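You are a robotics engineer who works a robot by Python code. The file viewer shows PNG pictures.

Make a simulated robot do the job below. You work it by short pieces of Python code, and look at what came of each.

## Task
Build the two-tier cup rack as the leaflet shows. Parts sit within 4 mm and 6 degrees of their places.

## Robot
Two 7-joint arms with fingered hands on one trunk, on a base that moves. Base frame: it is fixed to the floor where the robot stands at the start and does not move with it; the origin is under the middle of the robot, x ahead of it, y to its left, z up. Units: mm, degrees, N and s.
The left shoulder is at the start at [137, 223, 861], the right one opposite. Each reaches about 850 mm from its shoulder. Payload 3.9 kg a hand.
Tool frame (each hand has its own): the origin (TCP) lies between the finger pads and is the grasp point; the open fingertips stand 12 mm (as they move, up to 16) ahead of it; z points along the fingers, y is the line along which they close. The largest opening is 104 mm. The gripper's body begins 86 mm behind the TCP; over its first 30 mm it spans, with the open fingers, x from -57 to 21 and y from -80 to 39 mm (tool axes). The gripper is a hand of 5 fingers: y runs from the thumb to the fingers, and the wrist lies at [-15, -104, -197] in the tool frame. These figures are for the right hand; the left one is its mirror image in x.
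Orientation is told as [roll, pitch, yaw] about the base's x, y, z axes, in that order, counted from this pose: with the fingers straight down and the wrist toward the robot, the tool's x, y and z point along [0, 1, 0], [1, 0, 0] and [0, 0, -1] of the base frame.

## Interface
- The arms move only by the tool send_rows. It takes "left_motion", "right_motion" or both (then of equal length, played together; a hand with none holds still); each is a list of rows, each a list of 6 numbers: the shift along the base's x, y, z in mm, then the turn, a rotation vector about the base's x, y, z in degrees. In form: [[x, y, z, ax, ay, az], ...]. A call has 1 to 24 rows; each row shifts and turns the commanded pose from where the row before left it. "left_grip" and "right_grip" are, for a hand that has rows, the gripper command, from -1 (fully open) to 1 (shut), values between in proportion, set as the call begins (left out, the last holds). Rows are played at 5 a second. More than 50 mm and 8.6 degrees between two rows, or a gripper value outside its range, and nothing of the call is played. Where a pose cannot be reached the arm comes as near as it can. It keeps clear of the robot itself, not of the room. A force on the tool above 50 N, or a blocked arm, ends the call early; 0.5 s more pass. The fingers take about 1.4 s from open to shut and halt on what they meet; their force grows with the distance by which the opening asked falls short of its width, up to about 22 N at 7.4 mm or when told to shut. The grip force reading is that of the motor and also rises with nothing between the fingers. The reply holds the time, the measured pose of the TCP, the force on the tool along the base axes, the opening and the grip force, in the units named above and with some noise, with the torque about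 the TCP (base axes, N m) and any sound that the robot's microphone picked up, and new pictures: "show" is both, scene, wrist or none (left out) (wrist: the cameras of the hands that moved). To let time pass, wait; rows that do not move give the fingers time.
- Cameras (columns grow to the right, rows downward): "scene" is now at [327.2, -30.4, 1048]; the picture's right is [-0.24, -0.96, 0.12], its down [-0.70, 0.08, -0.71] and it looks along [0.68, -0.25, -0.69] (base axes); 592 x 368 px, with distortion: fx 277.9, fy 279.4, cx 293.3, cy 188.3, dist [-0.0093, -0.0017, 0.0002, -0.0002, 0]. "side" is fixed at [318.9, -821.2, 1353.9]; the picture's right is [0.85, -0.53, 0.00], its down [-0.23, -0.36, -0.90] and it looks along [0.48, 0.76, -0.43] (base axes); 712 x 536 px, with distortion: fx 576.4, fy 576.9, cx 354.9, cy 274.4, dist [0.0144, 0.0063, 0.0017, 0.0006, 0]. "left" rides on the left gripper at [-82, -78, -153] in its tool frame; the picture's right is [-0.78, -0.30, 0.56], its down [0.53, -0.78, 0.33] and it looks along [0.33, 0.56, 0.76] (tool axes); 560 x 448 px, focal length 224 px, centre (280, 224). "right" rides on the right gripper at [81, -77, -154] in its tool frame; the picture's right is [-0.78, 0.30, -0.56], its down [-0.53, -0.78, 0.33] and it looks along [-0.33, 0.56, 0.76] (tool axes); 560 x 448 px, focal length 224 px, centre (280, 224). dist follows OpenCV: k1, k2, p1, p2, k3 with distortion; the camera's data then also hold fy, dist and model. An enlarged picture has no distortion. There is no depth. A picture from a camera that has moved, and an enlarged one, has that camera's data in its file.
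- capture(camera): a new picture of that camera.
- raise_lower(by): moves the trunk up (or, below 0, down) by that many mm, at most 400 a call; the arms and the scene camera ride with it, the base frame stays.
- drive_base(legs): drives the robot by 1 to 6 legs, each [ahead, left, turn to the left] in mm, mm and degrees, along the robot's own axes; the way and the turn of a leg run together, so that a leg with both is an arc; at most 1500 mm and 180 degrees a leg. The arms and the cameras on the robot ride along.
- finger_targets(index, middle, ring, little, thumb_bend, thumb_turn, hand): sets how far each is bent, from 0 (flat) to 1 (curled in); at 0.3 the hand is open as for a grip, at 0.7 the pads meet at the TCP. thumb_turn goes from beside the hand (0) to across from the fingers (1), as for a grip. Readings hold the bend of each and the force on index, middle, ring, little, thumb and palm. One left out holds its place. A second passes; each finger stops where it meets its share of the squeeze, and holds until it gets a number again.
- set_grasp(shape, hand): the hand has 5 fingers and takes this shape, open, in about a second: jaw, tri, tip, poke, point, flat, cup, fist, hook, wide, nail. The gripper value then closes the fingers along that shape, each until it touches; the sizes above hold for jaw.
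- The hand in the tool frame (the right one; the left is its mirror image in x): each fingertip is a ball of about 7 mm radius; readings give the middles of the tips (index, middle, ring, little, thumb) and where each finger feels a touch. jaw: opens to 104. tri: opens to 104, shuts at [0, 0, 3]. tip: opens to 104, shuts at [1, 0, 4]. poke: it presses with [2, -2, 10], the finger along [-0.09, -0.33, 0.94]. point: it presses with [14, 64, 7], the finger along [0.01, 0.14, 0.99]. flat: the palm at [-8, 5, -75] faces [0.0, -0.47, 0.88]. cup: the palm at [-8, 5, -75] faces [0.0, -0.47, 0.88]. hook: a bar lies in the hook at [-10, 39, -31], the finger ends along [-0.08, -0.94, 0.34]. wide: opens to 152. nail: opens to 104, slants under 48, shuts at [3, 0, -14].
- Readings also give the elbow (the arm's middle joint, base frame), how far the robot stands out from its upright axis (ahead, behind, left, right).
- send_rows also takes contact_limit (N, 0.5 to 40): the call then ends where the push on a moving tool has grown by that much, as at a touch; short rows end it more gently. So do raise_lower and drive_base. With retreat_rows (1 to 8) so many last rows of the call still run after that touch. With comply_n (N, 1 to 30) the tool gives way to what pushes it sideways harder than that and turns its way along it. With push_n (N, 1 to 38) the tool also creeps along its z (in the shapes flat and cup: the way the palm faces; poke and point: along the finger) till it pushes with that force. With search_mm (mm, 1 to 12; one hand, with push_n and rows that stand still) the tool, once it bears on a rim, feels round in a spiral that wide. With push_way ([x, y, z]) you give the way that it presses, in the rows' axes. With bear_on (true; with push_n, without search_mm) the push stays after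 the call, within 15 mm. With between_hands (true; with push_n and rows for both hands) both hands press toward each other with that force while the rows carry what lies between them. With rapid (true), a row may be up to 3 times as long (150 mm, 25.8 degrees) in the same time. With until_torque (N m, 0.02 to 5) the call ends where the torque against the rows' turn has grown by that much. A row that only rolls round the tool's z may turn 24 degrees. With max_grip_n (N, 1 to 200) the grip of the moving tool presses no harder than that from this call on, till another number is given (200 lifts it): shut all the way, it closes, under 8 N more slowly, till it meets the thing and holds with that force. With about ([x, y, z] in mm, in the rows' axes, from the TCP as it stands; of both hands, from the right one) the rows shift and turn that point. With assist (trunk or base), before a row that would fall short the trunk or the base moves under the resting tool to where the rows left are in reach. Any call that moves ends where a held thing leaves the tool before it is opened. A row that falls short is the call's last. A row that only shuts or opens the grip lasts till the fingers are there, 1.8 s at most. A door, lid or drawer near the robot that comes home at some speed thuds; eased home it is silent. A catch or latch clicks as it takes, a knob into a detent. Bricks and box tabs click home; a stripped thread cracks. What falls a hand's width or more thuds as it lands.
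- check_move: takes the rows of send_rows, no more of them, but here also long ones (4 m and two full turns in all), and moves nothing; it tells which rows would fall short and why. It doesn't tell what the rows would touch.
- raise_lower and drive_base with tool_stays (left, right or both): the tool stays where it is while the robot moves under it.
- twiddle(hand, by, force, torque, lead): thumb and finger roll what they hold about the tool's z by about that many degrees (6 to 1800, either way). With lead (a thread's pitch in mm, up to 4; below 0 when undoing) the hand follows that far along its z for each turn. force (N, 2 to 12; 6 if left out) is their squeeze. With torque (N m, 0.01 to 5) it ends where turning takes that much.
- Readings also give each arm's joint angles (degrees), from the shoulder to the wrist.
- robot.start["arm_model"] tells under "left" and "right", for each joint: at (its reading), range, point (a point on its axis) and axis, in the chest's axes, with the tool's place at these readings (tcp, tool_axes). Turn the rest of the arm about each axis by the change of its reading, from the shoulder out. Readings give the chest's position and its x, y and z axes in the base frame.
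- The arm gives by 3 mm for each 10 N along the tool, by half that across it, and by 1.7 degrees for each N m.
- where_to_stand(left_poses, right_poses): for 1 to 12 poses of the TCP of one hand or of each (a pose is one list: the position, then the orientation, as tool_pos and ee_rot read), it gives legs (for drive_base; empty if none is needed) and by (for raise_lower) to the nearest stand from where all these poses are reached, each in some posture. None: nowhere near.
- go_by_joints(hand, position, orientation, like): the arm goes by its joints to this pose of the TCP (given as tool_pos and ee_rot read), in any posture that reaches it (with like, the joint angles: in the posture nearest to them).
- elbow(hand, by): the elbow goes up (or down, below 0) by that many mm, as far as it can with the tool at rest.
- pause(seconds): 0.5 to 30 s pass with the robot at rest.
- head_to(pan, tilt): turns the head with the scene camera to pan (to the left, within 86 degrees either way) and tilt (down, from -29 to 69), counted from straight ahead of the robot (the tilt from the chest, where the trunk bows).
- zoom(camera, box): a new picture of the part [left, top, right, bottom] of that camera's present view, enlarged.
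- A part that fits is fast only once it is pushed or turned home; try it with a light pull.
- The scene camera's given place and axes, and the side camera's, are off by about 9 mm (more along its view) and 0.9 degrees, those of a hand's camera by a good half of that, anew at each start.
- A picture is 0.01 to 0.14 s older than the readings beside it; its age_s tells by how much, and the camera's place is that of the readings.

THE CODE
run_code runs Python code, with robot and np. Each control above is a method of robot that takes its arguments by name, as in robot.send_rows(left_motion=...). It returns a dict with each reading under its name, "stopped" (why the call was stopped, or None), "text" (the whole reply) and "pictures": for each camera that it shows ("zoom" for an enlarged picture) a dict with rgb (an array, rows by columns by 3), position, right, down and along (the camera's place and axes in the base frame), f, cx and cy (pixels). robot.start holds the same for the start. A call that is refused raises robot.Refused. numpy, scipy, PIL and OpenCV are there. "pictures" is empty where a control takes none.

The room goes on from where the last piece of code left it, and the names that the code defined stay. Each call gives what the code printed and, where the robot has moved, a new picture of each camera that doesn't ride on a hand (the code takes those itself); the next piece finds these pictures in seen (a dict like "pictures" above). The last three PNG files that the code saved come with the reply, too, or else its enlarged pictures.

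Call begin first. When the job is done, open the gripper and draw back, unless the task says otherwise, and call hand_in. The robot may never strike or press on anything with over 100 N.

Request:
begin()

```text
The code runs in /workdir/runs/start0.
time_s: 0.0
left_tool_pos: [558.7, -18.1, 1143.8]
left_ee_rot: [0.0, 0.1, 0.0]
left_force: [0.3, 0.0, -0.2]
left_moment: [-0.01, 0.02, -0.06]
left_grip_width: 103.5
left_finger_force: 0.1
left_shape: jaw
left_bend: [0.3, 0.3, 0.3, 0.3, 0.3, 0.97]
left_finger forces: [0.1, 0.1, 0.1, 0.0, 0.1, 0.1]
left_fingertips: [[-5.4, 58.1, 3.1], [11.3, 59.4, 4.3], [28.0, 60.5, -0.1], [42.4, 57.1, -19.4], [0.0, -58.5, 2.1]]
left_joint angles: [165.3, -8.8, -57.4, 31.5, 68.7, -115.3, 38.7]
left_elbow: [342.2, 157.5, 1109.2]
right_tool_pos: [362.8, -354.3, 1074.3]
right_ee_rot: [0.2, 0.0, 0.1]
right_force: [0.3, 0.5, -0.5]
right_moment: [0.01, 0.0, -0.01]
right_grip_width: 103.9
right_finger_force: 0.0
right_shape: jaw
right_bend: [0.3, 0.3, 0.3, 0.3, 0.3, 0.97]
right_finger forces: [0.1, 0.0, 0.0, 0.0, 0.0, 0.1]
right_fingertips: [[5.5, 58.1, 3.9], [-11.1, 59.3, 4.4], [-28.2, 58.5, -0.1], [-42.8, 56.5, -19.2], [-0.4, -58.7, 2.0]]
right_joint angles: [51.9, 129.3, 29.6, 95.8, 129.7, -97.3, 23.1]
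right_elbow: [62.0, -468.7, 1060.4]
trunk travel left (down, up): [-25.0, 366.0]
robot x, y, heading: [-0.1, -1.1, -0.1]
stands out: [634.0, 462.0, 284.0, 551.0]
chest position: [104.5, -0.7, 878.4]
chest axes: [[0.89, 0.0009, -0.4559], [0.0, 1.0, 0.002], [0.4559, -0.0017, 0.89]]
head pan, tilt: [-15.6, 17.7]
at 0 s; pictures: scene, side
```

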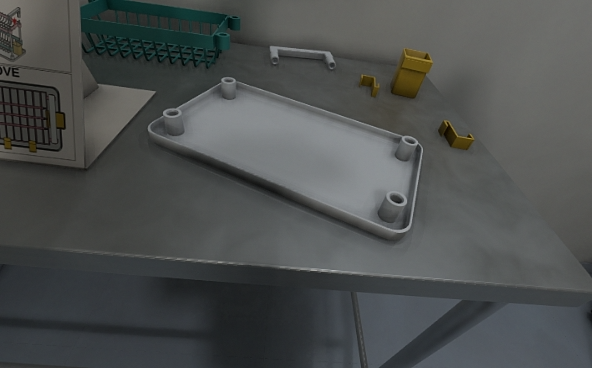

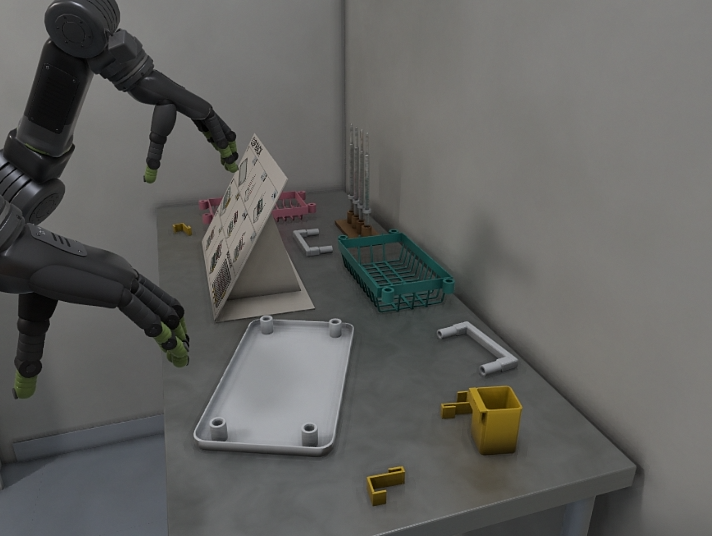

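```python
print(robot.start.keys())
print(robot.start['arm_model'])
from PIL import Image
def save(p,name):
    Image.fromarray(np.asarray(p['rgb']).astype(np.uint8)).save(name)
r=robot.head_to(pan=25,tilt=15)
print(r['text'])
p=r['pictures']['scene']
print({k:v for k,v in p.items() if k!='rgb'})
```

```text
dict_keys(['stopped', 'text', 'time_s', 'left_tool_pos', 'left_ee_rot', 'left_force', 'left_moment', 'left_grip_width', 'left_finger_force', 'left_shape', 'left_bend', 'left_finger forces', 'left_fingertips', 'left_joint angles', 'left_elbow', 'right_tool_pos', 'right_ee_rot', 'right_force', 'right_moment', 'right_grip_width', 'right_finger_force', 'right_shape', 'right_bend', 'right_finger forces', 'right_fingertips', 'right_joint angles', 'right_elbow', 'trunk travel left (down, up)', 'robot x, y, heading', 'stands out', 'chest position', 'chest axes', 'head pan, tilt', 'pictures', 'arm_model'])
{'left': {'at': [165.3, -8.76, -57.43, 31.48, 68.75, -115.28, 38.7], 'range': [[-66.0, 170.0], [-23.0, 147.0], [-147.0, 147.0], [2.0, 144.0], [-164.0, 164.0], [-115.0, 115.0], [-172.0, 172.0]], 'point': [[37.8, 155.2, -0.4], [37.8, 224.7, -0.5], [62.2, 209.9, 93.5], [108.1, 158.7, 313.2], [112.6, 116.8, 402.6], [96.6, 1.0, 571.7], [146.1, 0.9, 547.8]], 'axis': [[-0.0009, -1.0, 0.0017], [-0.9679, 0.0013, 0.2513], [-0.2482, 0.1508, -0.9569], [0.7946, -0.5333, -0.2902], [0.0776, 0.5633, -0.8226], [-0.2731, -0.7815, -0.5609], [-0.9001, 0.0019, 0.4356]], 'slides': [False, False, False, False, False, False, False], 'tcp': [279.6, -14.5, 444.0], 'tool_axes': [[0.001, 1.0, -0.0024], [0.8896, 0.0002, 0.4567], [0.4567, -0.0026, -0.8896]]}, 'right': {'at': [51.89, 129.26, 29.62, 95.79, 129.74, -97.34, 23.08], 'range': [[-66.0, 170.0], [-23.0, 147.0], [-147.0, 147.0], [2.0, 144.0], [-164.0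, 164.0], [-115.0, 115.0], [-172.0, 172.0]], 'point': [[37.5, -151.8, 0.1], [37.4, -221.4, 0.3], [-11.7, -297.3, 38.6], [-121.6, -468.4, 146.6], [-103.7, -445.3, 241.0], [-45.6, -365.0, 421.2], [3.9, -365.2, 397.3]], 'axis': [[-0.0009, -1.0, 0.0017], [-0.6151, -0.0008, -0.7884], [-0.4996, -0.7732, 0.3906], [-0.8342, 0.5509, 0.0235], [0.2825, 0.3905, 0.8762], [0.1691, -0.9194, 0.3552], [0.9004, -0.0025, -0.4351]], 'slides': [False, False, False, False, False, False, False], 'tcp': [137.5, -350.6, 293.5], 'tool_axes': [[0.0016, 1.0, -0.0025], [0.8893, -0.0003, 0.4573], [0.4573, -0.0029, -0.8893]]}}
time_s: 1.5
left_tool_pos: [558.3, -18.0, 1143.9]
left_ee_rot: [0.0, 0.1, 0.0]
left_force: [-0.3, 0.7, -0.4]
left_moment: [-0.01, 0.01, 0.01]
left_grip_width: 103.5
left_finger_force: 0.0
left_shape: jaw
left_bend: [0.3, 0.3, 0.3, 0.3, 0.3, 0.97]
left_finger forces: [0.0, 0.0, 0.0, 0.0, 0.0, 0.0]
left_fingertips: [[-5.4, 58.1, 3.1], [11.3, 59.4, 4.3], [28.0, 60.5, -0.1], [42.4, 57.1, -19.4], [0.0, -58.5, 2.1]]
left_joint angles: [165.4, -8.8, -57.4, 31.3, 68.7, -115.4, 38.6]
left_elbow: [341.3, 156.0, 1109.5]
right_tool_pos: [363.2, -354.2, 1073.9]
right_ee_rot: [0.2, 0.0, 0.1]
right_force: [-0.6, 0.6, -0.2]
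right_moment: [0.0, 0.07, -0.02]
right_grip_width: 103.9
right_finger_force: 0.0
right_shape: jaw
right_bend: [0.3, 0.3, 0.3, 0.3, 0.3, 0.97]
right_finger forces: [0.0, 0.0, 0.0, 0.1, 0.0, 0.0]
right_fingertips: [[5.5, 58.1, 3.9], [-11.1, 59.3, 4.4], [-28.2, 58.5, -0.1], [-42.8, 56.5, -19.2], [-0.4, -58.7, 2.0]]
right_joint angles: [51.8, 129.2, 29.6, 95.8, 129.8, -97.3, 23.1]
right_elbow: [60.8, -470.1, 1063.0]
trunk travel left (down, up): [-25.0, 366.0]
robot x, y, heading: [-0.1, -1.1, -0.1]
stands out: [634.0, 462.0, 284.0, 551.0]
chest position: [104.5, -0.7, 878.4]
chest axes: [[0.89, 0.0009, -0.4559], [0.0, 1.0, 0.0019], [0.4559, -0.0017, 0.89]]
head pan, tilt: [24.9, 15.0]
{'position': array([ 324.4,   42.5, 1055.2]), 'right': array([ 0.3749, -0.9066, -0.1938]), 'down': array([-0.6493, -0.1076, -0.7528]), 'along': array([ 0.6617,  0.4081, -0.629 ]), 'f': 277.9, 'cx': 293.3, 'cy': 188.3, 'fy': 279.4, 'dist': array([-0.0093, -0.0017,  0.0002, -0.0002,  0.    ]), 'model': 'radial', 'age_s': 0.038}
at 1 s; pictures: scene, side
```

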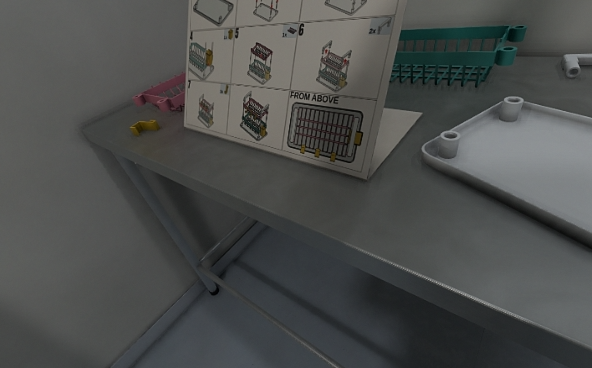

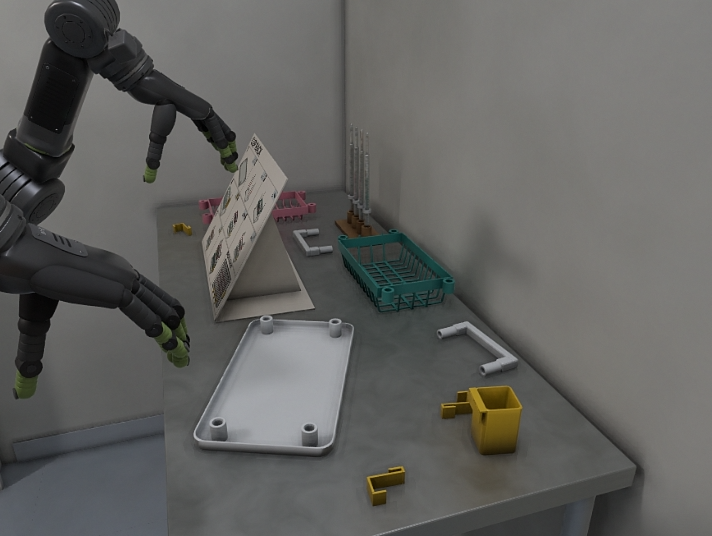

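```python
r=robot.head_to(pan=25,tilt=-5)
p=r['pictures']['scene']
save(p,'a.png')
z=robot.zoom(camera='scene',box=[160,20,430,290])
print(z['pictures']['zoom']['rgb'].shape)
save(z['pictures']['zoom'],'b.png')
```

```text
(373, 592, 3)
at 3 s; pictures: scene, side, a.png, b.png
```

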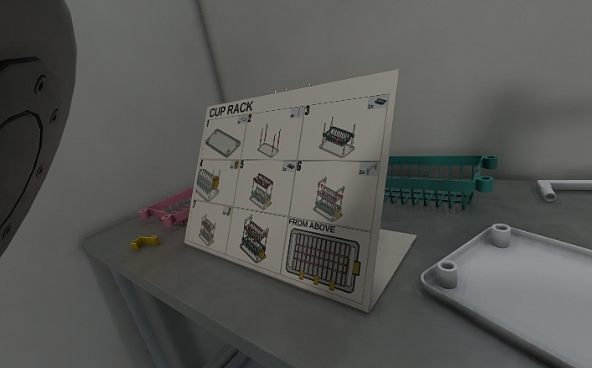

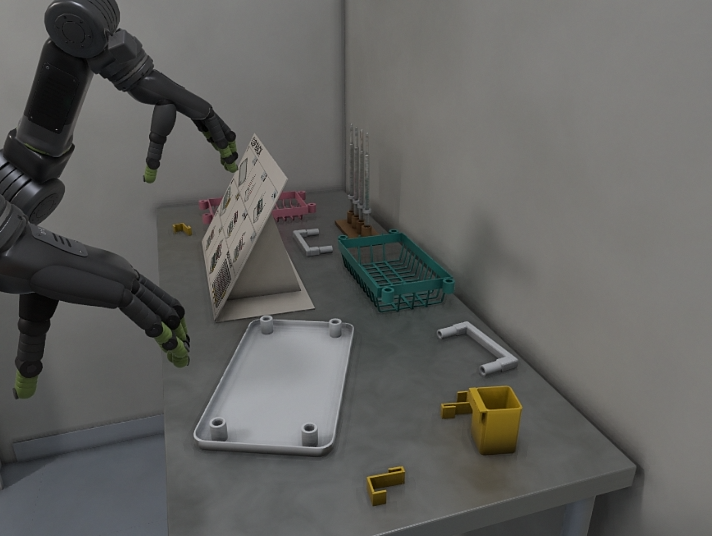

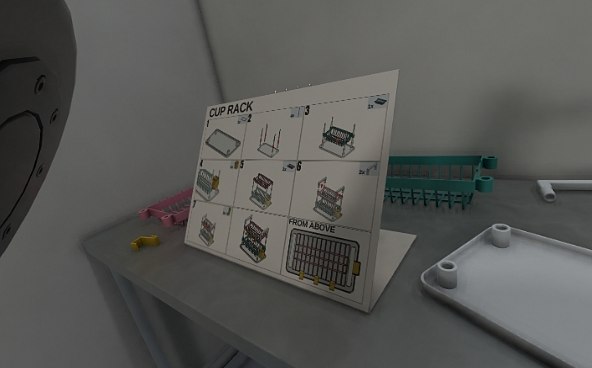

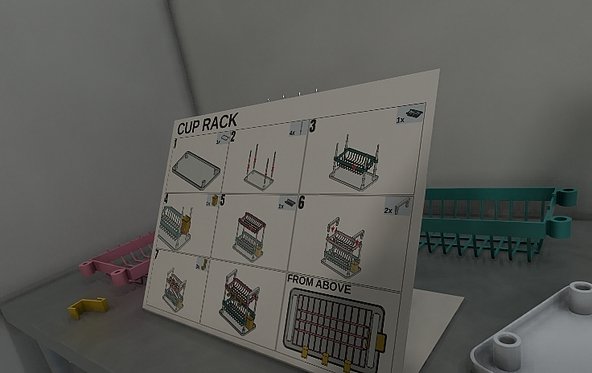

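```python
def zoom(cam,box,name=None,gain=1.0):
    z=robot.zoom(camera=cam,box=[float(b) for b in box])['pictures']['zoom']
    if name:
        im=np.clip(np.asarray(z['rgb']).astype(float)*gain,0,255).astype(np.uint8)
        Image.fromarray(im).save(name)
    return z
def grid(ims,cols,name,gain=1.0):
    h=max(i.shape[0] for i in ims); w=max(i.shape[1] for i in ims)
    rows=(len(ims)+cols-1)//cols
    G=np.zeros((rows*h,cols*w,3),np.uint8)
    for k,i in enumerate(ims):
        G[(k//cols)*h:(k//cols)*h+i.shape[0],(k%cols)*w:(k%cols)*w+i.shape[1]]=np.clip(i.astype(float)*gain,0,255)
    Image.fromarray(G).save(name)
cs=[(226,140),(270,135),(345,128),(215,181),(265,185),(335,190),(210,225),(255,236),(322,262)]
ims=[]
for c in cs:
    w=49
    ims.append(zoom('scene',[c[0]-w,c[1]-w*0.62,c[0]+w,c[1]+w*0.62])['rgb'])
grid(ims[:4],2,'a.png',1.8);grid(ims[4:8],2,'b.png',1.8)
zoom('scene',[260,215,380,305],'c.png',1.8)
```

```text
at 3 s; pictures: a.png, b.png, c.png
```

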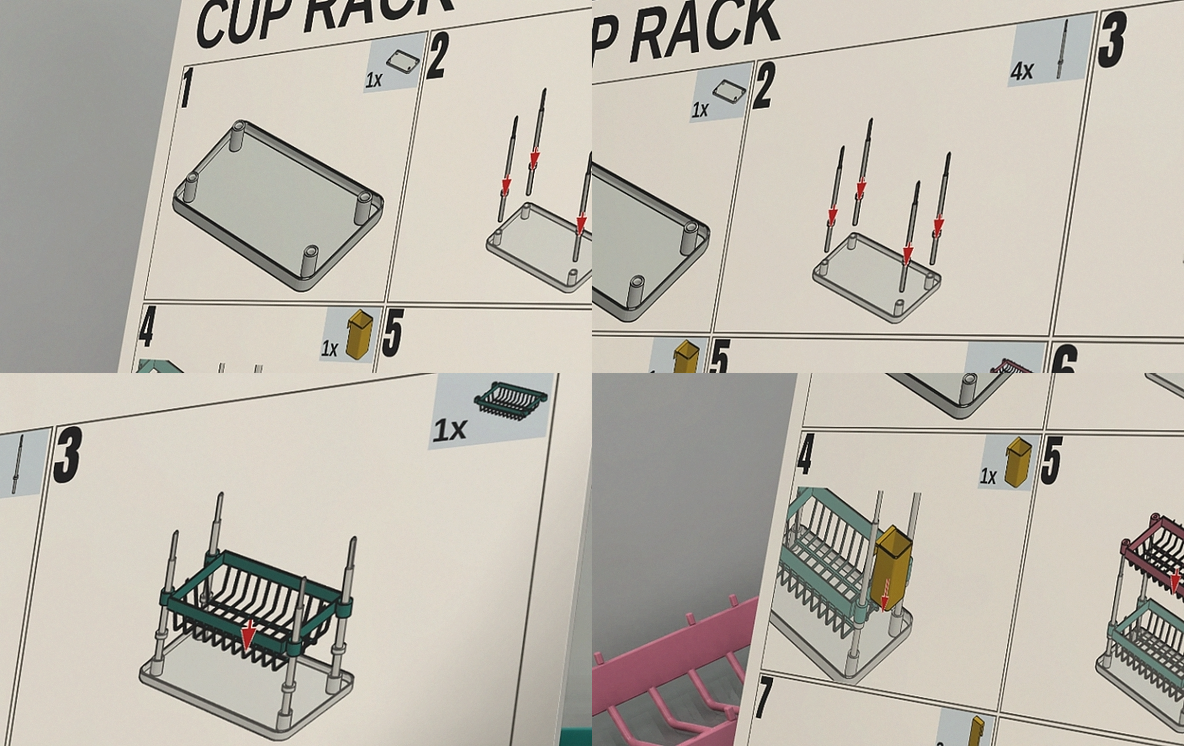

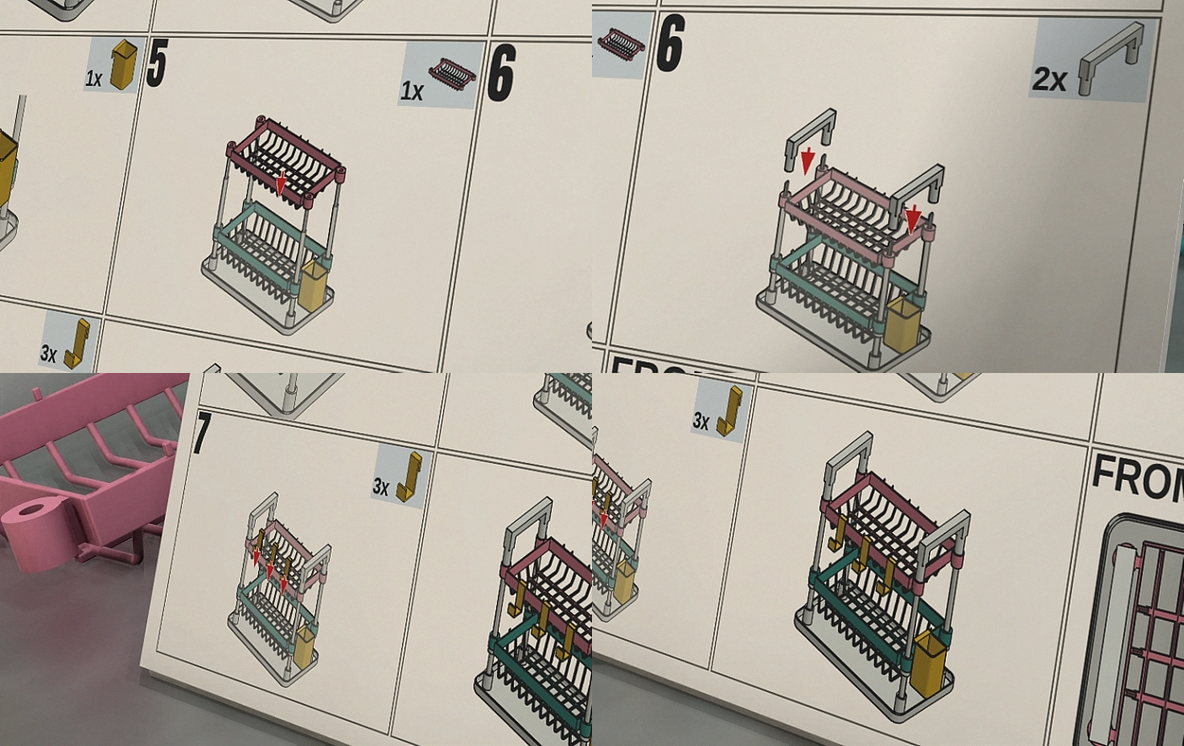

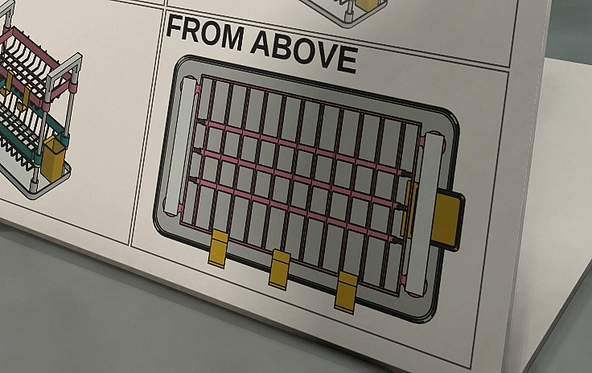

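```python
a=zoom('side',[160,110,400,290],'a.png',1.3)
b=zoom('side',[320,210,480,330],'b.png',1.3)
c=zoom('side',[340,310,570,520],'c.png',1.3)
print({k:v for k,v in a.items() if k!='rgb'}, a['rgb'].shape)
```

```text
{'position': array([ 318.9, -821.2, 1353.9]), 'right': array([ 0.8462, -0.5329,  0.    ]), 'down': array([-0.2285, -0.3628, -0.9034]), 'along': array([ 0.4815,  0.7645, -0.4287]), 'f': 1711.5, 'cx': 578.1, 'cy': 490.2, 'age_s': 0.05} (539, 712, 3)
at 3 s; pictures: a.png, b.png, c.png
```

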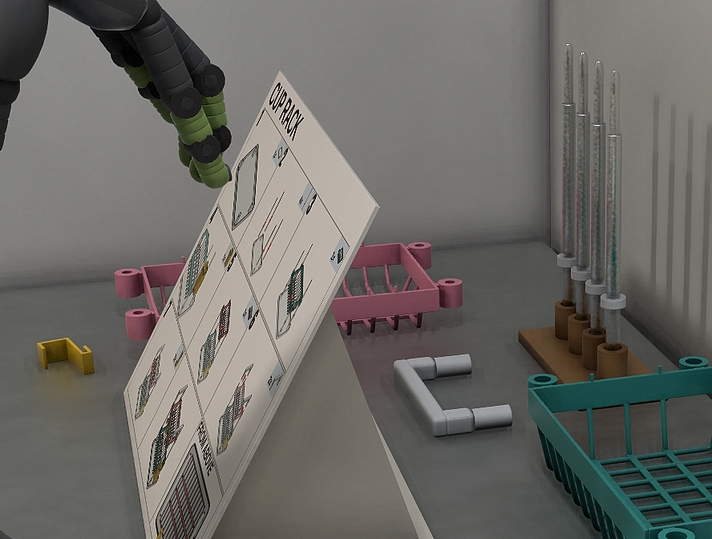

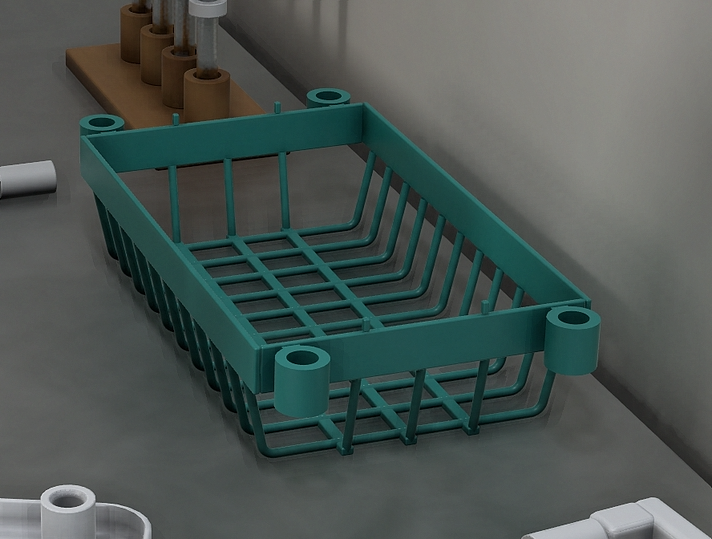

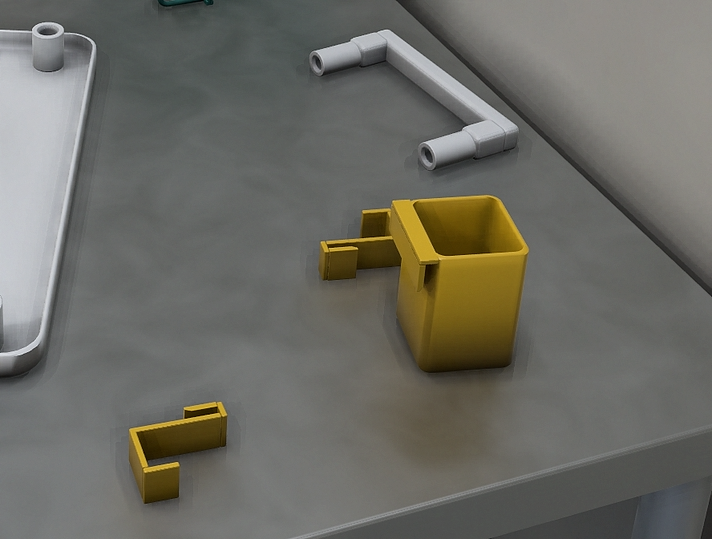

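```python
import cv2
from scipy.spatial.transform import Rotation as Rot
np.set_printoptions(precision=2,suppress=True,linewidth=160)
def camK(p):
    return np.array([[p['f'],0,p['cx']],[0,p.get('fy',p['f']),p['cy']],[0,0,1.]])
def camR(p):
    R=np.array([p['right'],p['down'],p['along']],float).T
    U,_,Vt=np.linalg.svd(R); return U@Vt
def ray(p,u,v):
    d=np.asarray(p.get('dist',np.zeros(5)),float)
    x=cv2.undistortPoints(np.array([[[u,v]]],float),camK(p),d)[0,0]
    w=camR(p)@np.array([x[0],x[1],1.]); return np.array(p['position'],float),w/np.linalg.norm(w)
def proj(p,X):
    X=np.atleast_2d(np.asarray(X,float))
    Xc=(X-np.array(p['position']))@camR(p)
    uv,_=cv2.projectPoints(Xc,np.zeros(3),np.zeros(3),camK(p),np.asarray(p.get('dist',np.zeros(5)),float))
    return uv[:,0]
def onz(p,u,v,z):
    o,d=ray(p,u,v); return o+d*(z-o[2])/d[2]
def tri(obs):
    A=np.zeros((3,3));b=np.zeros(3);rs=[]
    for p,u,v in obs:
        o,d=ray(p,u,v);M=np.eye(3)-np.outer(d,d);A+=M;b+=M@o;rs.append((o,M))
    X=np.linalg.solve(A,b)
    return X,[round(float(np.linalg.norm(M@(X-o))),1) for o,M in rs]
s0=robot.start['pictures']['scene']; d0=robot.start['pictures']['side']
for a,b in [((173,114),(266,319)),((228,80),(335,322)),((408,140),(310,428)),((396,199),(218,422))]:
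    print(tri([(s0,*a),(d0,*b)]))
r=robot.raise_lower(by=300)
print(r['text'])
r=robot.head_to(pan=0,tilt=45)
print({k:v for k,v in r['pictures']['scene'].items() if k!='rgb'})
```

```text
(array([661.95,  16.75, 850.11]), [6.2, 6.2])
(array([759.08, -58.75, 851.45]), [6.6, 6.6])
(array([ 589.53, -283.97,  850.44]), [3.2, 3.2])
(array([ 490.87, -209.21,  849.7 ]), [1.6, 1.6])
time_s: 6.8
left_tool_pos: [448.1, -19.5, 1543.8]
left_ee_rot: [0.2, -10.5, 0.1]
left_force: [0.3, 0.6, -0.1]
left_moment: [-0.03, 0.03, -0.01]
left_grip_width: 103.7
left_finger_force: 0.4
left_shape: jaw
left_bend: [0.3, 0.3, 0.3, 0.3, 0.3, 0.97]
left_finger forces: [0.0, 0.1, 0.0, 0.1, 0.0, 0.0]
left_fingertips: [[-5.4, 58.1, 3.1], [11.3, 59.4, 4.3], [28.0, 60.5, -0.1], [42.4, 57.1, -19.4], [0.0, -58.5, 2.1]]
left_joint angles: [145.5, -15.7, -46.1, 15.1, 50.3, -106.6, 27.4]
left_elbow: [185.3, 120.8, 1470.7]
right_tool_pos: [361.2, -355.5, 1374.2]
right_ee_rot: [0.2, -0.1, 0.1]
right_force: [0.1, 0.4, -0.8]
right_moment: [0.03, -0.02, -0.01]
right_grip_width: 103.4
right_finger_force: 0.0
right_shape: jaw
right_bend: [0.3, 0.3, 0.3, 0.3, 0.3, 0.97]
right_finger forces: [0.0, 0.0, 0.0, 0.0, 0.0, 0.0]
right_fingertips: [[5.5, 58.1, 3.9], [-11.1, 59.3, 4.4], [-28.2, 58.5, -0.1], [-42.8, 56.5, -19.2], [-0.4, -58.7, 2.0]]
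right_joint angles: [7.3, 130.3, 29.9, 94.2, 123.5, -80.9, 22.5]
right_elbow: [8.2, -465.4, 1432.2]
trunk travel left (down, up): [-325.0, 66.0]
robot x, y, heading: [-0.1, -1.1, -0.1]
stands out: [521.0, 352.0, 288.0, 548.0]
chest position: [-26.0, -2.6, 1211.4]
chest axes: [[0.9999, 0.0, -0.0169], [0.0, 1.0, 0.0025], [0.0169, -0.0025, 0.9999]]
head pan, tilt: [24.9, -4.9]
the left hand was carried 109.0 mm aside
{'position': array([  88.8,   -3. , 1413.8]), 'right': array([-0., -1., -0.]), 'down': array([-0.72,  0.  , -0.69]), 'along': array([ 0.69,  0.  , -0.72]), 'f': 277.9, 'cx': 293.3, 'cy': 188.3, 'fy': 279.4, 'dist': array([-0.01, -0.  ,  0.  , -0.  ,  0.  ]), 'model': 'radial', 'age_s': 0.038}
at 8 s; pictures: scene, side
```

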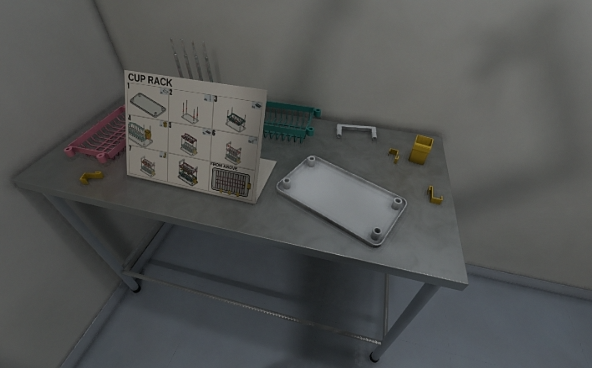

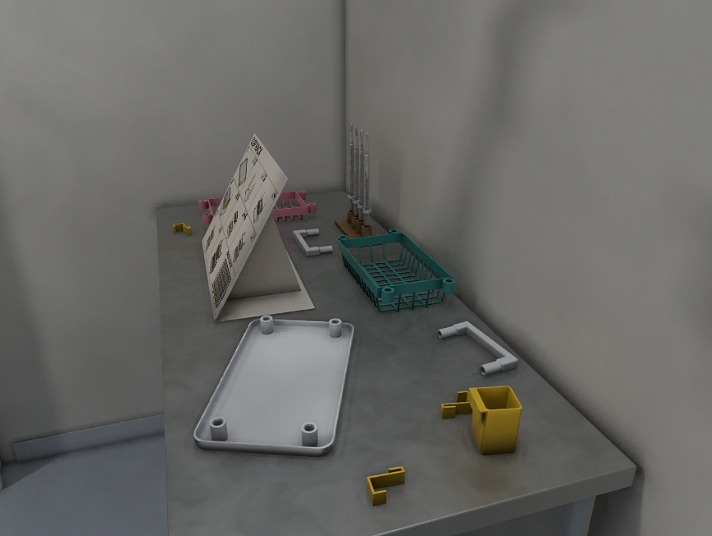

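```python
s1=r['pictures']['scene']
print('corner back right',tri([(s1,443,137),(d0,636,467)]))
print('corner front left',tri([(s1,14,180),(d0,155,208)]))
print('leaflet base',tri([(s1,254,204),(d0,215,321)]), tri([(s1,276,161),(d0,314,309)]))
print('leaflet top',tri([(s1,125,70),(d0,254,134)]), tri([(s1,269,91),(d0,288,179)]))
print('post tops',tri([(s1,171,39),(d0,352,125)]), tri([(s1,206,42),(d0,367,133)]))
for a,b in [((286,181),(266,319)),((311,159),(335,322)),((397,202),(310,428)),((377,231),(218,422))]:
    print(tri([(s1,*a),(d0,*b)]))
for n,uv in dict(fl=(14,180),fr=(467,281),br=(443,137),hook1=(92,178),hook2=(435,196),hook3=(394,156),cup=(419,160),handle=(356,130),pinkf=(75,160),wallL=(60,375),wallR=(470,278)).items():
    print(n,onz(s1,*uv,820 if 'wall' not in n else 0))
for n,uv in dict(bl=(345,190),handle2=(310,242),stand=(355,228),green=(395,290),pink=(255,215)).items():
    print(n,onz(d0,*uv,820))
zoom('scene',[0,20,300,210],'a.png',1.6)
zoom('scene',[240,80,480,260],'b.png',1.6)
```

```text
corner back right (array([ 910.89, -540.42,  824.88]), [0.5, 0.5])
corner front left (array([688.75, 855.38, 814.84]), [12.2, 12.2])
leaflet base (array([598.38, 107.69, 817.72]), [3.6, 3.6]) (array([778.91,  52.97, 818.13]), [6.0, 6.0])
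leaflet top (array([ 849.57,  460.83, 1081.18]), [10.8, 10.8]) (array([ 737.74,   56.77, 1081.34]), [4.4, 4.4])
post tops (array([1084.69,  404.31, 1085.78]), [9.3, 9.3]) (array([1045.48,  277.87, 1090.59]), [7.4, 7.4])
(array([662.65,  18.16, 845.25]), [3.1, 3.1])
(array([759.39, -58.74, 846.69]), [2.8, 2.8])
(array([ 586.51, -283.87,  846.25]), [1.7, 1.7])
(array([ 489.29, -208.85,  847.93]), [0.5, 0.5])
fl [700.57 863.69 820.  ]
fr [ 371.68 -393.99  820.  ]
br [ 916.76 -544.55  820.  ]
hook1 [708.24 621.88 820.  ]
hook2 [ 629.77 -412.96  820.  ]
hook3 [ 810.15 -339.56  820.  ]
cup [ 789.49 -416.94  820.  ]
handle [ 960.97 -236.21  820.  ]
pinkf [794.43 722.65 820.  ]
wallL [ 337.25 1011.54    0.  ]
wallR [ 779.2  -957.61    0.  ]
bl [1219.88  667.49  820.  ]
handle2 [923.98 346.1  820.  ]
stand [1068.64  368.79  820.  ]
green [948.22  24.29 820.  ]
pink [888.87 601.19 820.  ]
at 8 s; pictures: a.png, b.png
```

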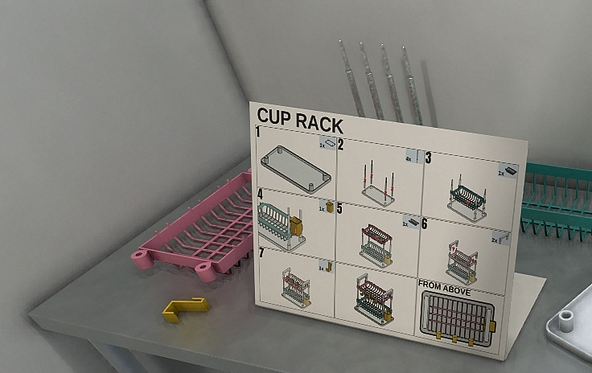

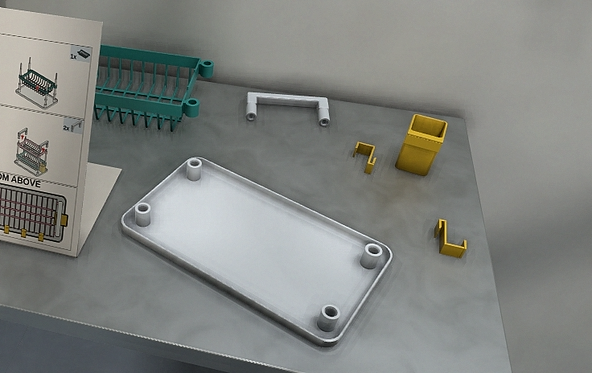

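```python
R0=np.array([[0,1,0],[1,0,0],[0,0,-1.]]).T
def e2R(e): return Rot.from_euler('xyz',e,degrees=True).as_matrix()@R0
def R2e(R): return Rot.from_matrix(R@R0.T).as_euler('xyz',degrees=True)
c=robot.capture(camera='right'); print(c.keys()); print(c['text'])
cl=robot.capture(camera='left')
grid([cl['pictures']['left']['rgb'],c['pictures']['right']['rgb']],2,'a.png',1.3)
print({k:v for k,v in c['pictures']['right'].items() if k!='rgb'})
r=robot.head_to(pan=0,tilt=69)
```

```text
dict_keys(['stopped', 'text', 'taken', 'pictures'])
taken
{'position': array([ 284.3, -273.3, 1529.9]), 'right': array([ 0.29, -0.78,  0.56]), 'down': array([-0.78, -0.53, -0.33]), 'along': array([ 0.56, -0.33, -0.76]), 'f': 223.6, 'cx': 280.0, 'cy': 224.0, 'age_s': 0.051}
at 10 s; pictures: scene, side, a.png
```

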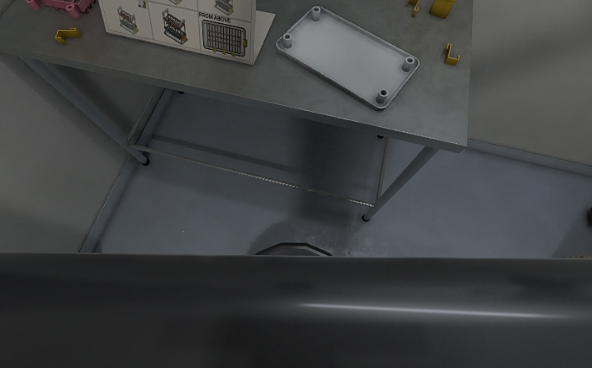

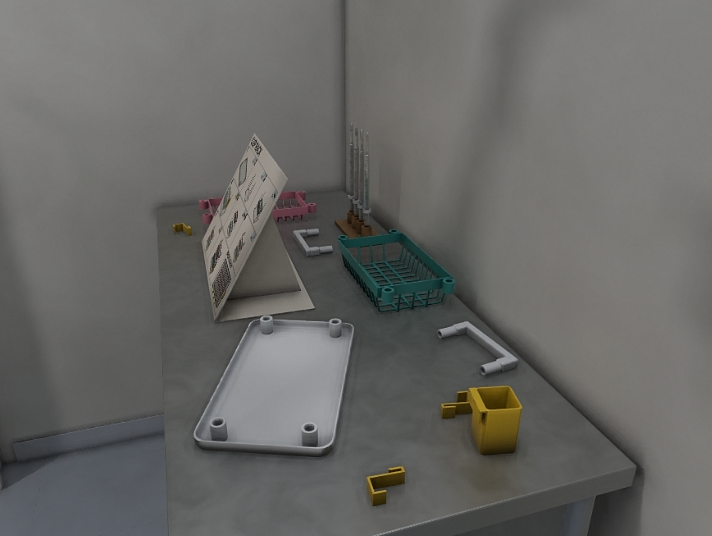

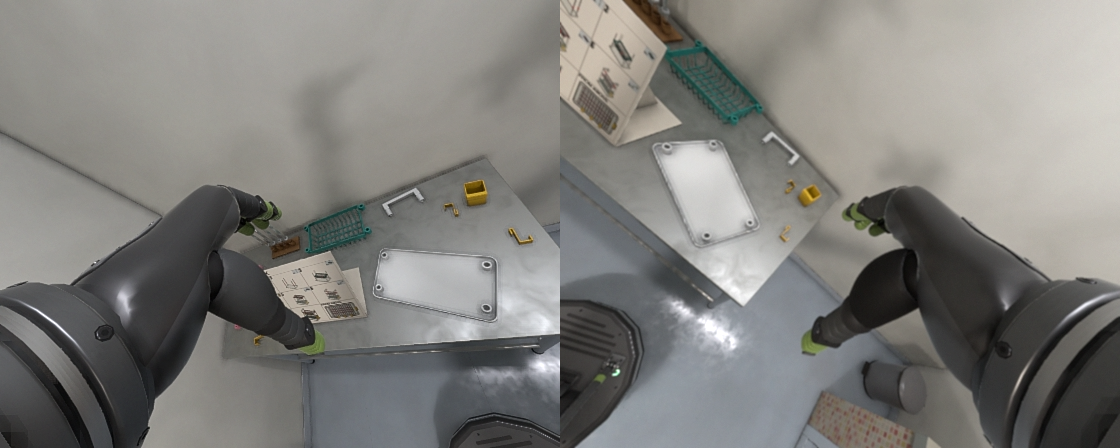

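```python
s2=r['pictures']['scene']; wr=c['pictures']['right']; wl=cl['pictures']['left']
TO=np.array([372,-394.]); TU=np.array([0.967,-0.253]); TV=np.array([0.253,0.967])
def uv(X): X=np.asarray(X,float); d=X[:2]-TO; return np.array([d@TU,d@TV]+list(X[2:]))
def xy(u,v,z=None):
    p=TO+TU*u+TV*v
    return p if z is None else np.array([p[0],p[1],z])
print('base front',tri([(s2,295,243),(wl,497,413)]))
print('base wr',[onz(wr,643-560,350,z) for z in (100,200,300)])
print('leg',uv(onz(s2,366,220,0)),uv(onz(s2,146,164,0)))
print('bin',uv(onz(wr,872-560,380,0)), onz(wr,872-560,380,0))
print('mat',onz(wr,822-560,392,0))
ims=[]
for pan in (-80,80):
    ims.append(robot.head_to(pan=pan,tilt=50)['pictures']['scene']['rgb'])
grid(ims,2,'a.png',1.5)
r=robot.head_to(pan=0,tilt=45)
```

```text
base front (array([261.51, -36.71, 121.27]), [28.6, 28.6])
base wr [array([ 142.83, -222.36,  100.  ]), array([ 152.72, -225.93,  200.  ]), array([ 162.62, -229.49,  300.  ])]
leg [21.33 29.4   0.  ] [  28.05 1251.39    0.  ]
bin [  319.1  -1202.59     0.  ] [  376.32 -1638.76     0.  ]
mat [  208.2  -1244.94     0.  ]
at 16 s; pictures: scene, side, a.png
```

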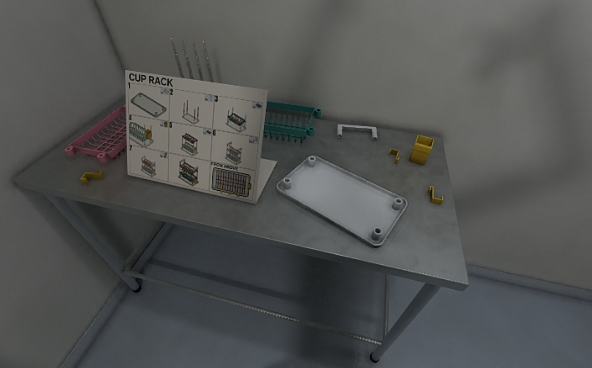

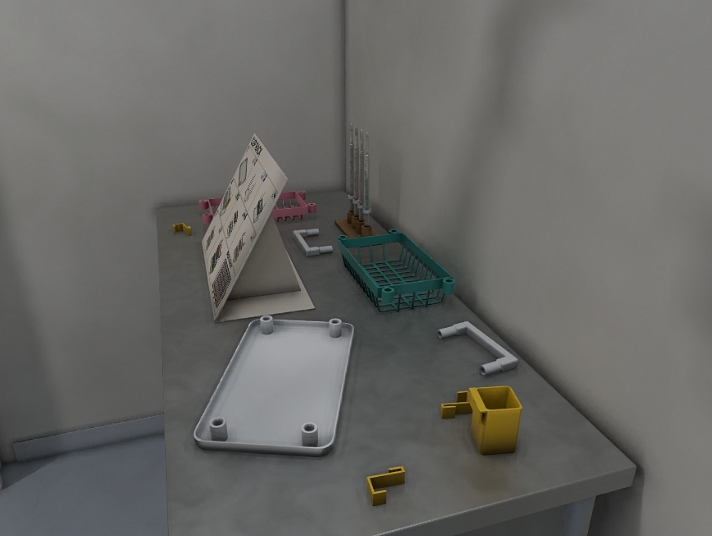

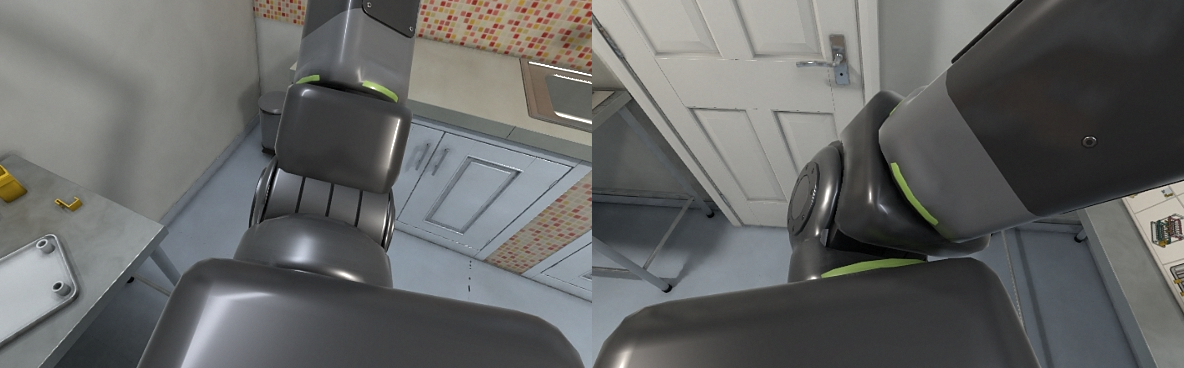

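```python
from scipy.optimize import least_squares
AM=robot.start['arm_model']
S={}
def upd(r):
    if 'left_tool_pos' in r: S.clear(); S.update({k:v for k,v in r.items() if k not in('pictures',)})
    return r
def st(): return upd(robot.pause(seconds=0.5))
def chestT(s=None):
    s=s or S
    R=np.array(s['chest axes']).T; U,_,Vt=np.linalg.svd(R)
    return np.array(s['chest position'],float),U@Vt
def rotm(a,t):
    x,y,z=a;c=np.cos(t);s=np.sin(t);C=1-c
    return np.array([[c+x*x*C,x*y*C-z*s,x*z*C+y*s],[y*x*C+z*s,c+y*y*C,y*z*C-x*s],[z*x*C-y*s,z*y*C+x*s,c+z*z*C]])
MOD={}
for h in('left','right'):
    m=AM[h]; ax=np.array(m['axis']); ax/=np.linalg.norm(ax,axis=1)[:,None]
    U,_,Vt=np.linalg.svd(np.array(m['tool_axes']).T)
    MOD[h]=dict(at=np.array(m['at']),ax=ax,pt=np.array(m['point']),tcp=np.array(m['tcp']),Rt=U@Vt,rg=np.array(m['range']))
def fk(h,q,ch=None):
    m=MOD[h]; t,R=ch if ch is not None else chestT()
    t=t.copy();pts=[];axs=[]
    for i in range(7):
        pts.append(R@m['pt'][i]+t); axs.append(R@m['ax'][i])
        Ri=rotm(m['ax'][i],np.radians(q[i]-m['at'][i]))
        t=t+R@(m['pt'][i]-Ri@m['pt'][i]); R=R@Ri
    return R@m['tcp']+t,R@m['Rt'],np.array(pts),np.array(axs)
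def P(h): return np.array(S[h+'_tool_pos'],float)
def RR(h): return e2R(S[h+'_ee_rot'])
def Q(h): return np.array(S[h+'_joint angles'],float)
st()
for h in('left','right'):
    p,R,pts,axs=fk(h,Q(h)); print(h,p,P(h),R2e(R),S[h+'_ee_rot'],pts[3],S[h+'_elbow'])
    print((pts-p)@R)
    print(fk(h,np.zeros(7),(np.zeros(3),np.eye(3))))
def ik(h,p,R,q0,ch=None,iters=80,margin=4):
    m=MOD[h]; q=np.array(q0,float); lo=m['rg'][:,0]+margin; hi=m['rg'][:,1]-margin
    q=np.clip(q,lo,hi)
    for it in range(iters):
        pp,Rr,pts,axs=fk(h,q,ch)
        e=np.r_[(p-pp)/200,Rot.from_matrix(R@Rr.T).as_rotvec()]
        if np.linalg.norm(e)<1e-3: break
        J=np.r_[np.cross(axs,pp-pts).T/200,axs.T]
        free=np.ones(7,bool)
        for k in range(3):
            Jf=J*free
            dq=np.degrees(Jf.T@np.linalg.solve(Jf@Jf.T+0.003*np.eye(6),e))
            bad=((q<=lo+1e-6)&(dq<0))|((q>=hi-1e-6)&(dq>0))
            if not (bad&free).any(): break
            free&=~bad
        mx=np.abs(dq).max()
        if mx>20: dq*=20/mx
        q=np.clip(q+dq,lo,hi)
    return q,float(np.linalg.norm(e))
```

```text
left [ 444.92  -16.81 1546.59] [ 448.8  -18.9 1543.7] [ -0.01 -10.7   -0.05] [0.2, -10.5, 0.0] [ 180.03  119.35 1473.19] [182.0, 121.9, 1471.7]
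[[ 169.59 -487.72  249.66]
 [ 239.09 -487.76  249.57]
 [ 212.32 -419.93  183.75]
 [ 135.94 -274.03   22.89]
 [ 105.41 -209.17  -45.15]
 [  15.   -104.47 -197.22]
 [  15.02  -71.35 -153.35]]
(array([   4.79,  208.33, -850.91]), array([[ 0. ,  0.8, -0.6],
       [ 1. , -0. , -0. ],
       [-0. , -0.6, -0.8]]), array([[  37.8 ,  155.2 ,   -0.4 ],
       [  37.93,  224.7 ,   -0.52],
       [  38.16,  224.56,  -98.76],
       [  58.69,  224.14, -328.05],
       [  38.96,  224.02, -424.89],
       [  39.53,  223.65, -630.46],
       [  39.71,  223.6 , -685.43]]), array([[-0., -1.,  0.],
       [ 1., -0.,  0.],
       [-0.,  0.,  1.],
       [-0., -1.,  0.],
       [-0.,  0.,  1.],
       [-0., -1.,  0.],
       [-0.,  0.,  1.]]))
right [ 357.85 -353.42 1376.69] [ 359.4 -355.2 1375.9] [-0.02 -0.26 -0.09] [0.2, -0.1, 0.1] [   4.16 -466.97 1430.49] [9.4, -467.0, 1431.3]
[[ 199.02 -347.02  164.52]
 [ 129.42 -346.94  164.49]
 [  54.51 -353.81  101.41]
 [-114.12 -353.26  -55.37]
 [ -92.4  -273.78 -109.92]
 [ -15.01 -104.43 -197.25]
 [ -15.07  -71.34 -153.36]]
(array([   4.36, -207.82, -850.21]), array([[ 0. ,  0.8, -0.6],
       [ 1. , -0. , -0. ],
       [-0. , -0.6, -0.8]]), array([[  37.5 , -151.8 ,    0.1 ],
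       [  37.48, -221.4 ,    0.3 ],
       [  37.67, -221.58,  -97.88],
       [  58.27, -221.93, -327.21],
       [  38.59, -222.09, -424.05],
       [  39.12, -222.46, -629.71],
       [  39.25, -222.62, -684.67]]), array([[-0., -1.,  0.],
       [-1.,  0., -0.],
       [ 0., -0., -1.],
       [-0., -1.,  0.],
       [ 0., -0., -1.],
       [-0., -1.,  0.],
       [ 0., -0., -1.]]))
at 17 s; pictures: scene, side
```

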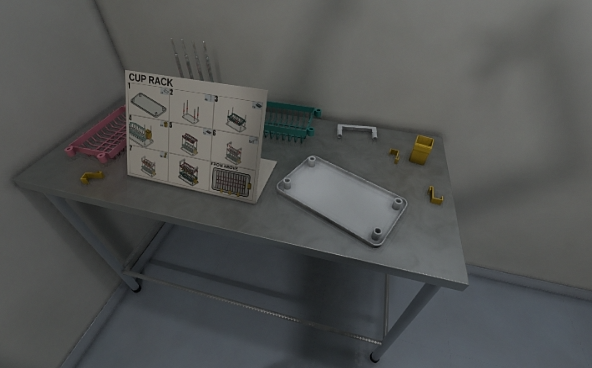

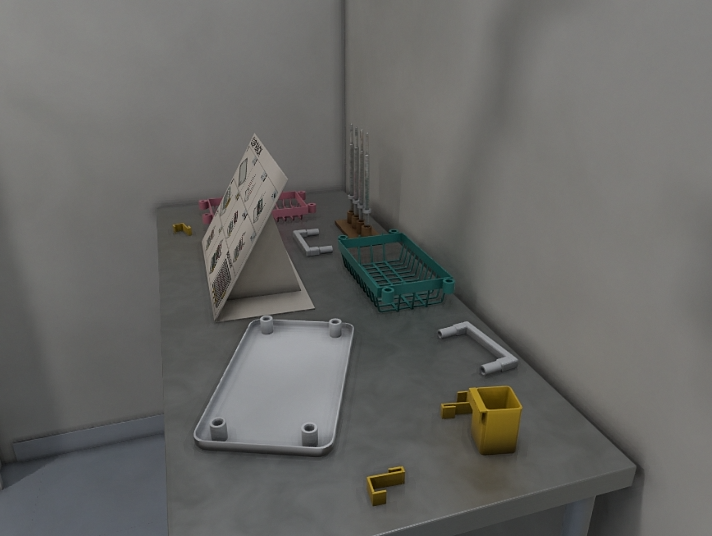

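```python
for h in('left','right'):
    q=np.array([10,22,0,105,0,-50,0.])
    p,R,pts,_=fk(h,q); print(h,p,R2e(R),pts[3],pts[5])
def goj(h,p,R,like=None):
    kw={} if like is None else dict(like=[float(x) for x in like])
    r=upd(robot.go_by_joints(hand=h,position=[float(x) for x in p],orientation=[float(x) for x in R2e(R)],**kw))
    if r['stopped']: print('STOPPED',r['stopped'])
    return r
def show(hs=('left','right')):
    for h in hs:
        print(h,P(h),S[h+'_ee_rot'],'F',S[h+'_force'],'M',S[h+'_moment'],'w',S[h+'_grip_width'],'gf',S[h+'_finger_force'],'ff',S[h+'_finger forces'],'q',S[h+'_joint angles'])
for h,sg in(('left',1),('right',-1)):
    p=np.array([440,sg*260,1130.]);R=e2R([0,-20,0])
    q,e=ik(h,p,R,[10,22,0,105,0,-50,0.]);print(q,e)
    try:
        r=goj(h,p,R,q); print(r['text'].splitlines()[-2:])
    except robot.Refused as ex: print(ex)
show()
```

```text
left [547.22 367.19 893.19] [ 24.27 -25.72  -7.45] [ 80.43 345.38 914.07] [ 365.14  322.99 1015.37]
right [ 546.59 -368.72  892.96] [-24.22 -25.74   7.32] [  79.78 -346.11  913.87] [ 364.6  -324.31 1015.22]
[  40.71   31.89   -3.76  135.6    31.12 -110.54   26.44] 0.0003740864747718831
['chest axes: [[0.9999, 0.0, -0.017], [0.0, 1.0, 0.0001], [0.017, -0.0001, 0.9999]]', 'head pan, tilt: [0.0, 45.0]']
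[  40.69   31.69   -3.51  135.48   31.16 -110.57   26.14] 0.0003368966996547956
['chest axes: [[0.9998, 0.0, -0.0179], [0.0, 1.0, 0.0001], [0.0179, -0.0001, 0.9998]]', 'head pan, tilt: [0.0, 45.0]']
left [ 439.4  259.6 1129.4] [0.1, -20.1, -0.1] F [-0.2, -0.3, 0.3] M [-0.01, -0.02, 0.02] w 103.7 gf 0.2 ff [0.1, 0.0, 0.1, 0.0, 0.0, 0.0] q [54.9, 62.7, -30.9, 136.2, 47.2, -88.8, 53.5]
right [ 440.5 -260.4 1130.3] [-0.3, -20.2, 0.1] F [0.5, 1.1, 0.4] M [0.0, -0.01, 0.03] w 103.4 gf 0.1 ff [0.0, 0.0, 0.0, 0.0, 0.0, 0.0] q [54.8, 62.4, -30.9, 136.3, 46.7, -89.3, 53.4]
at 24 s; pictures: scene, side
```

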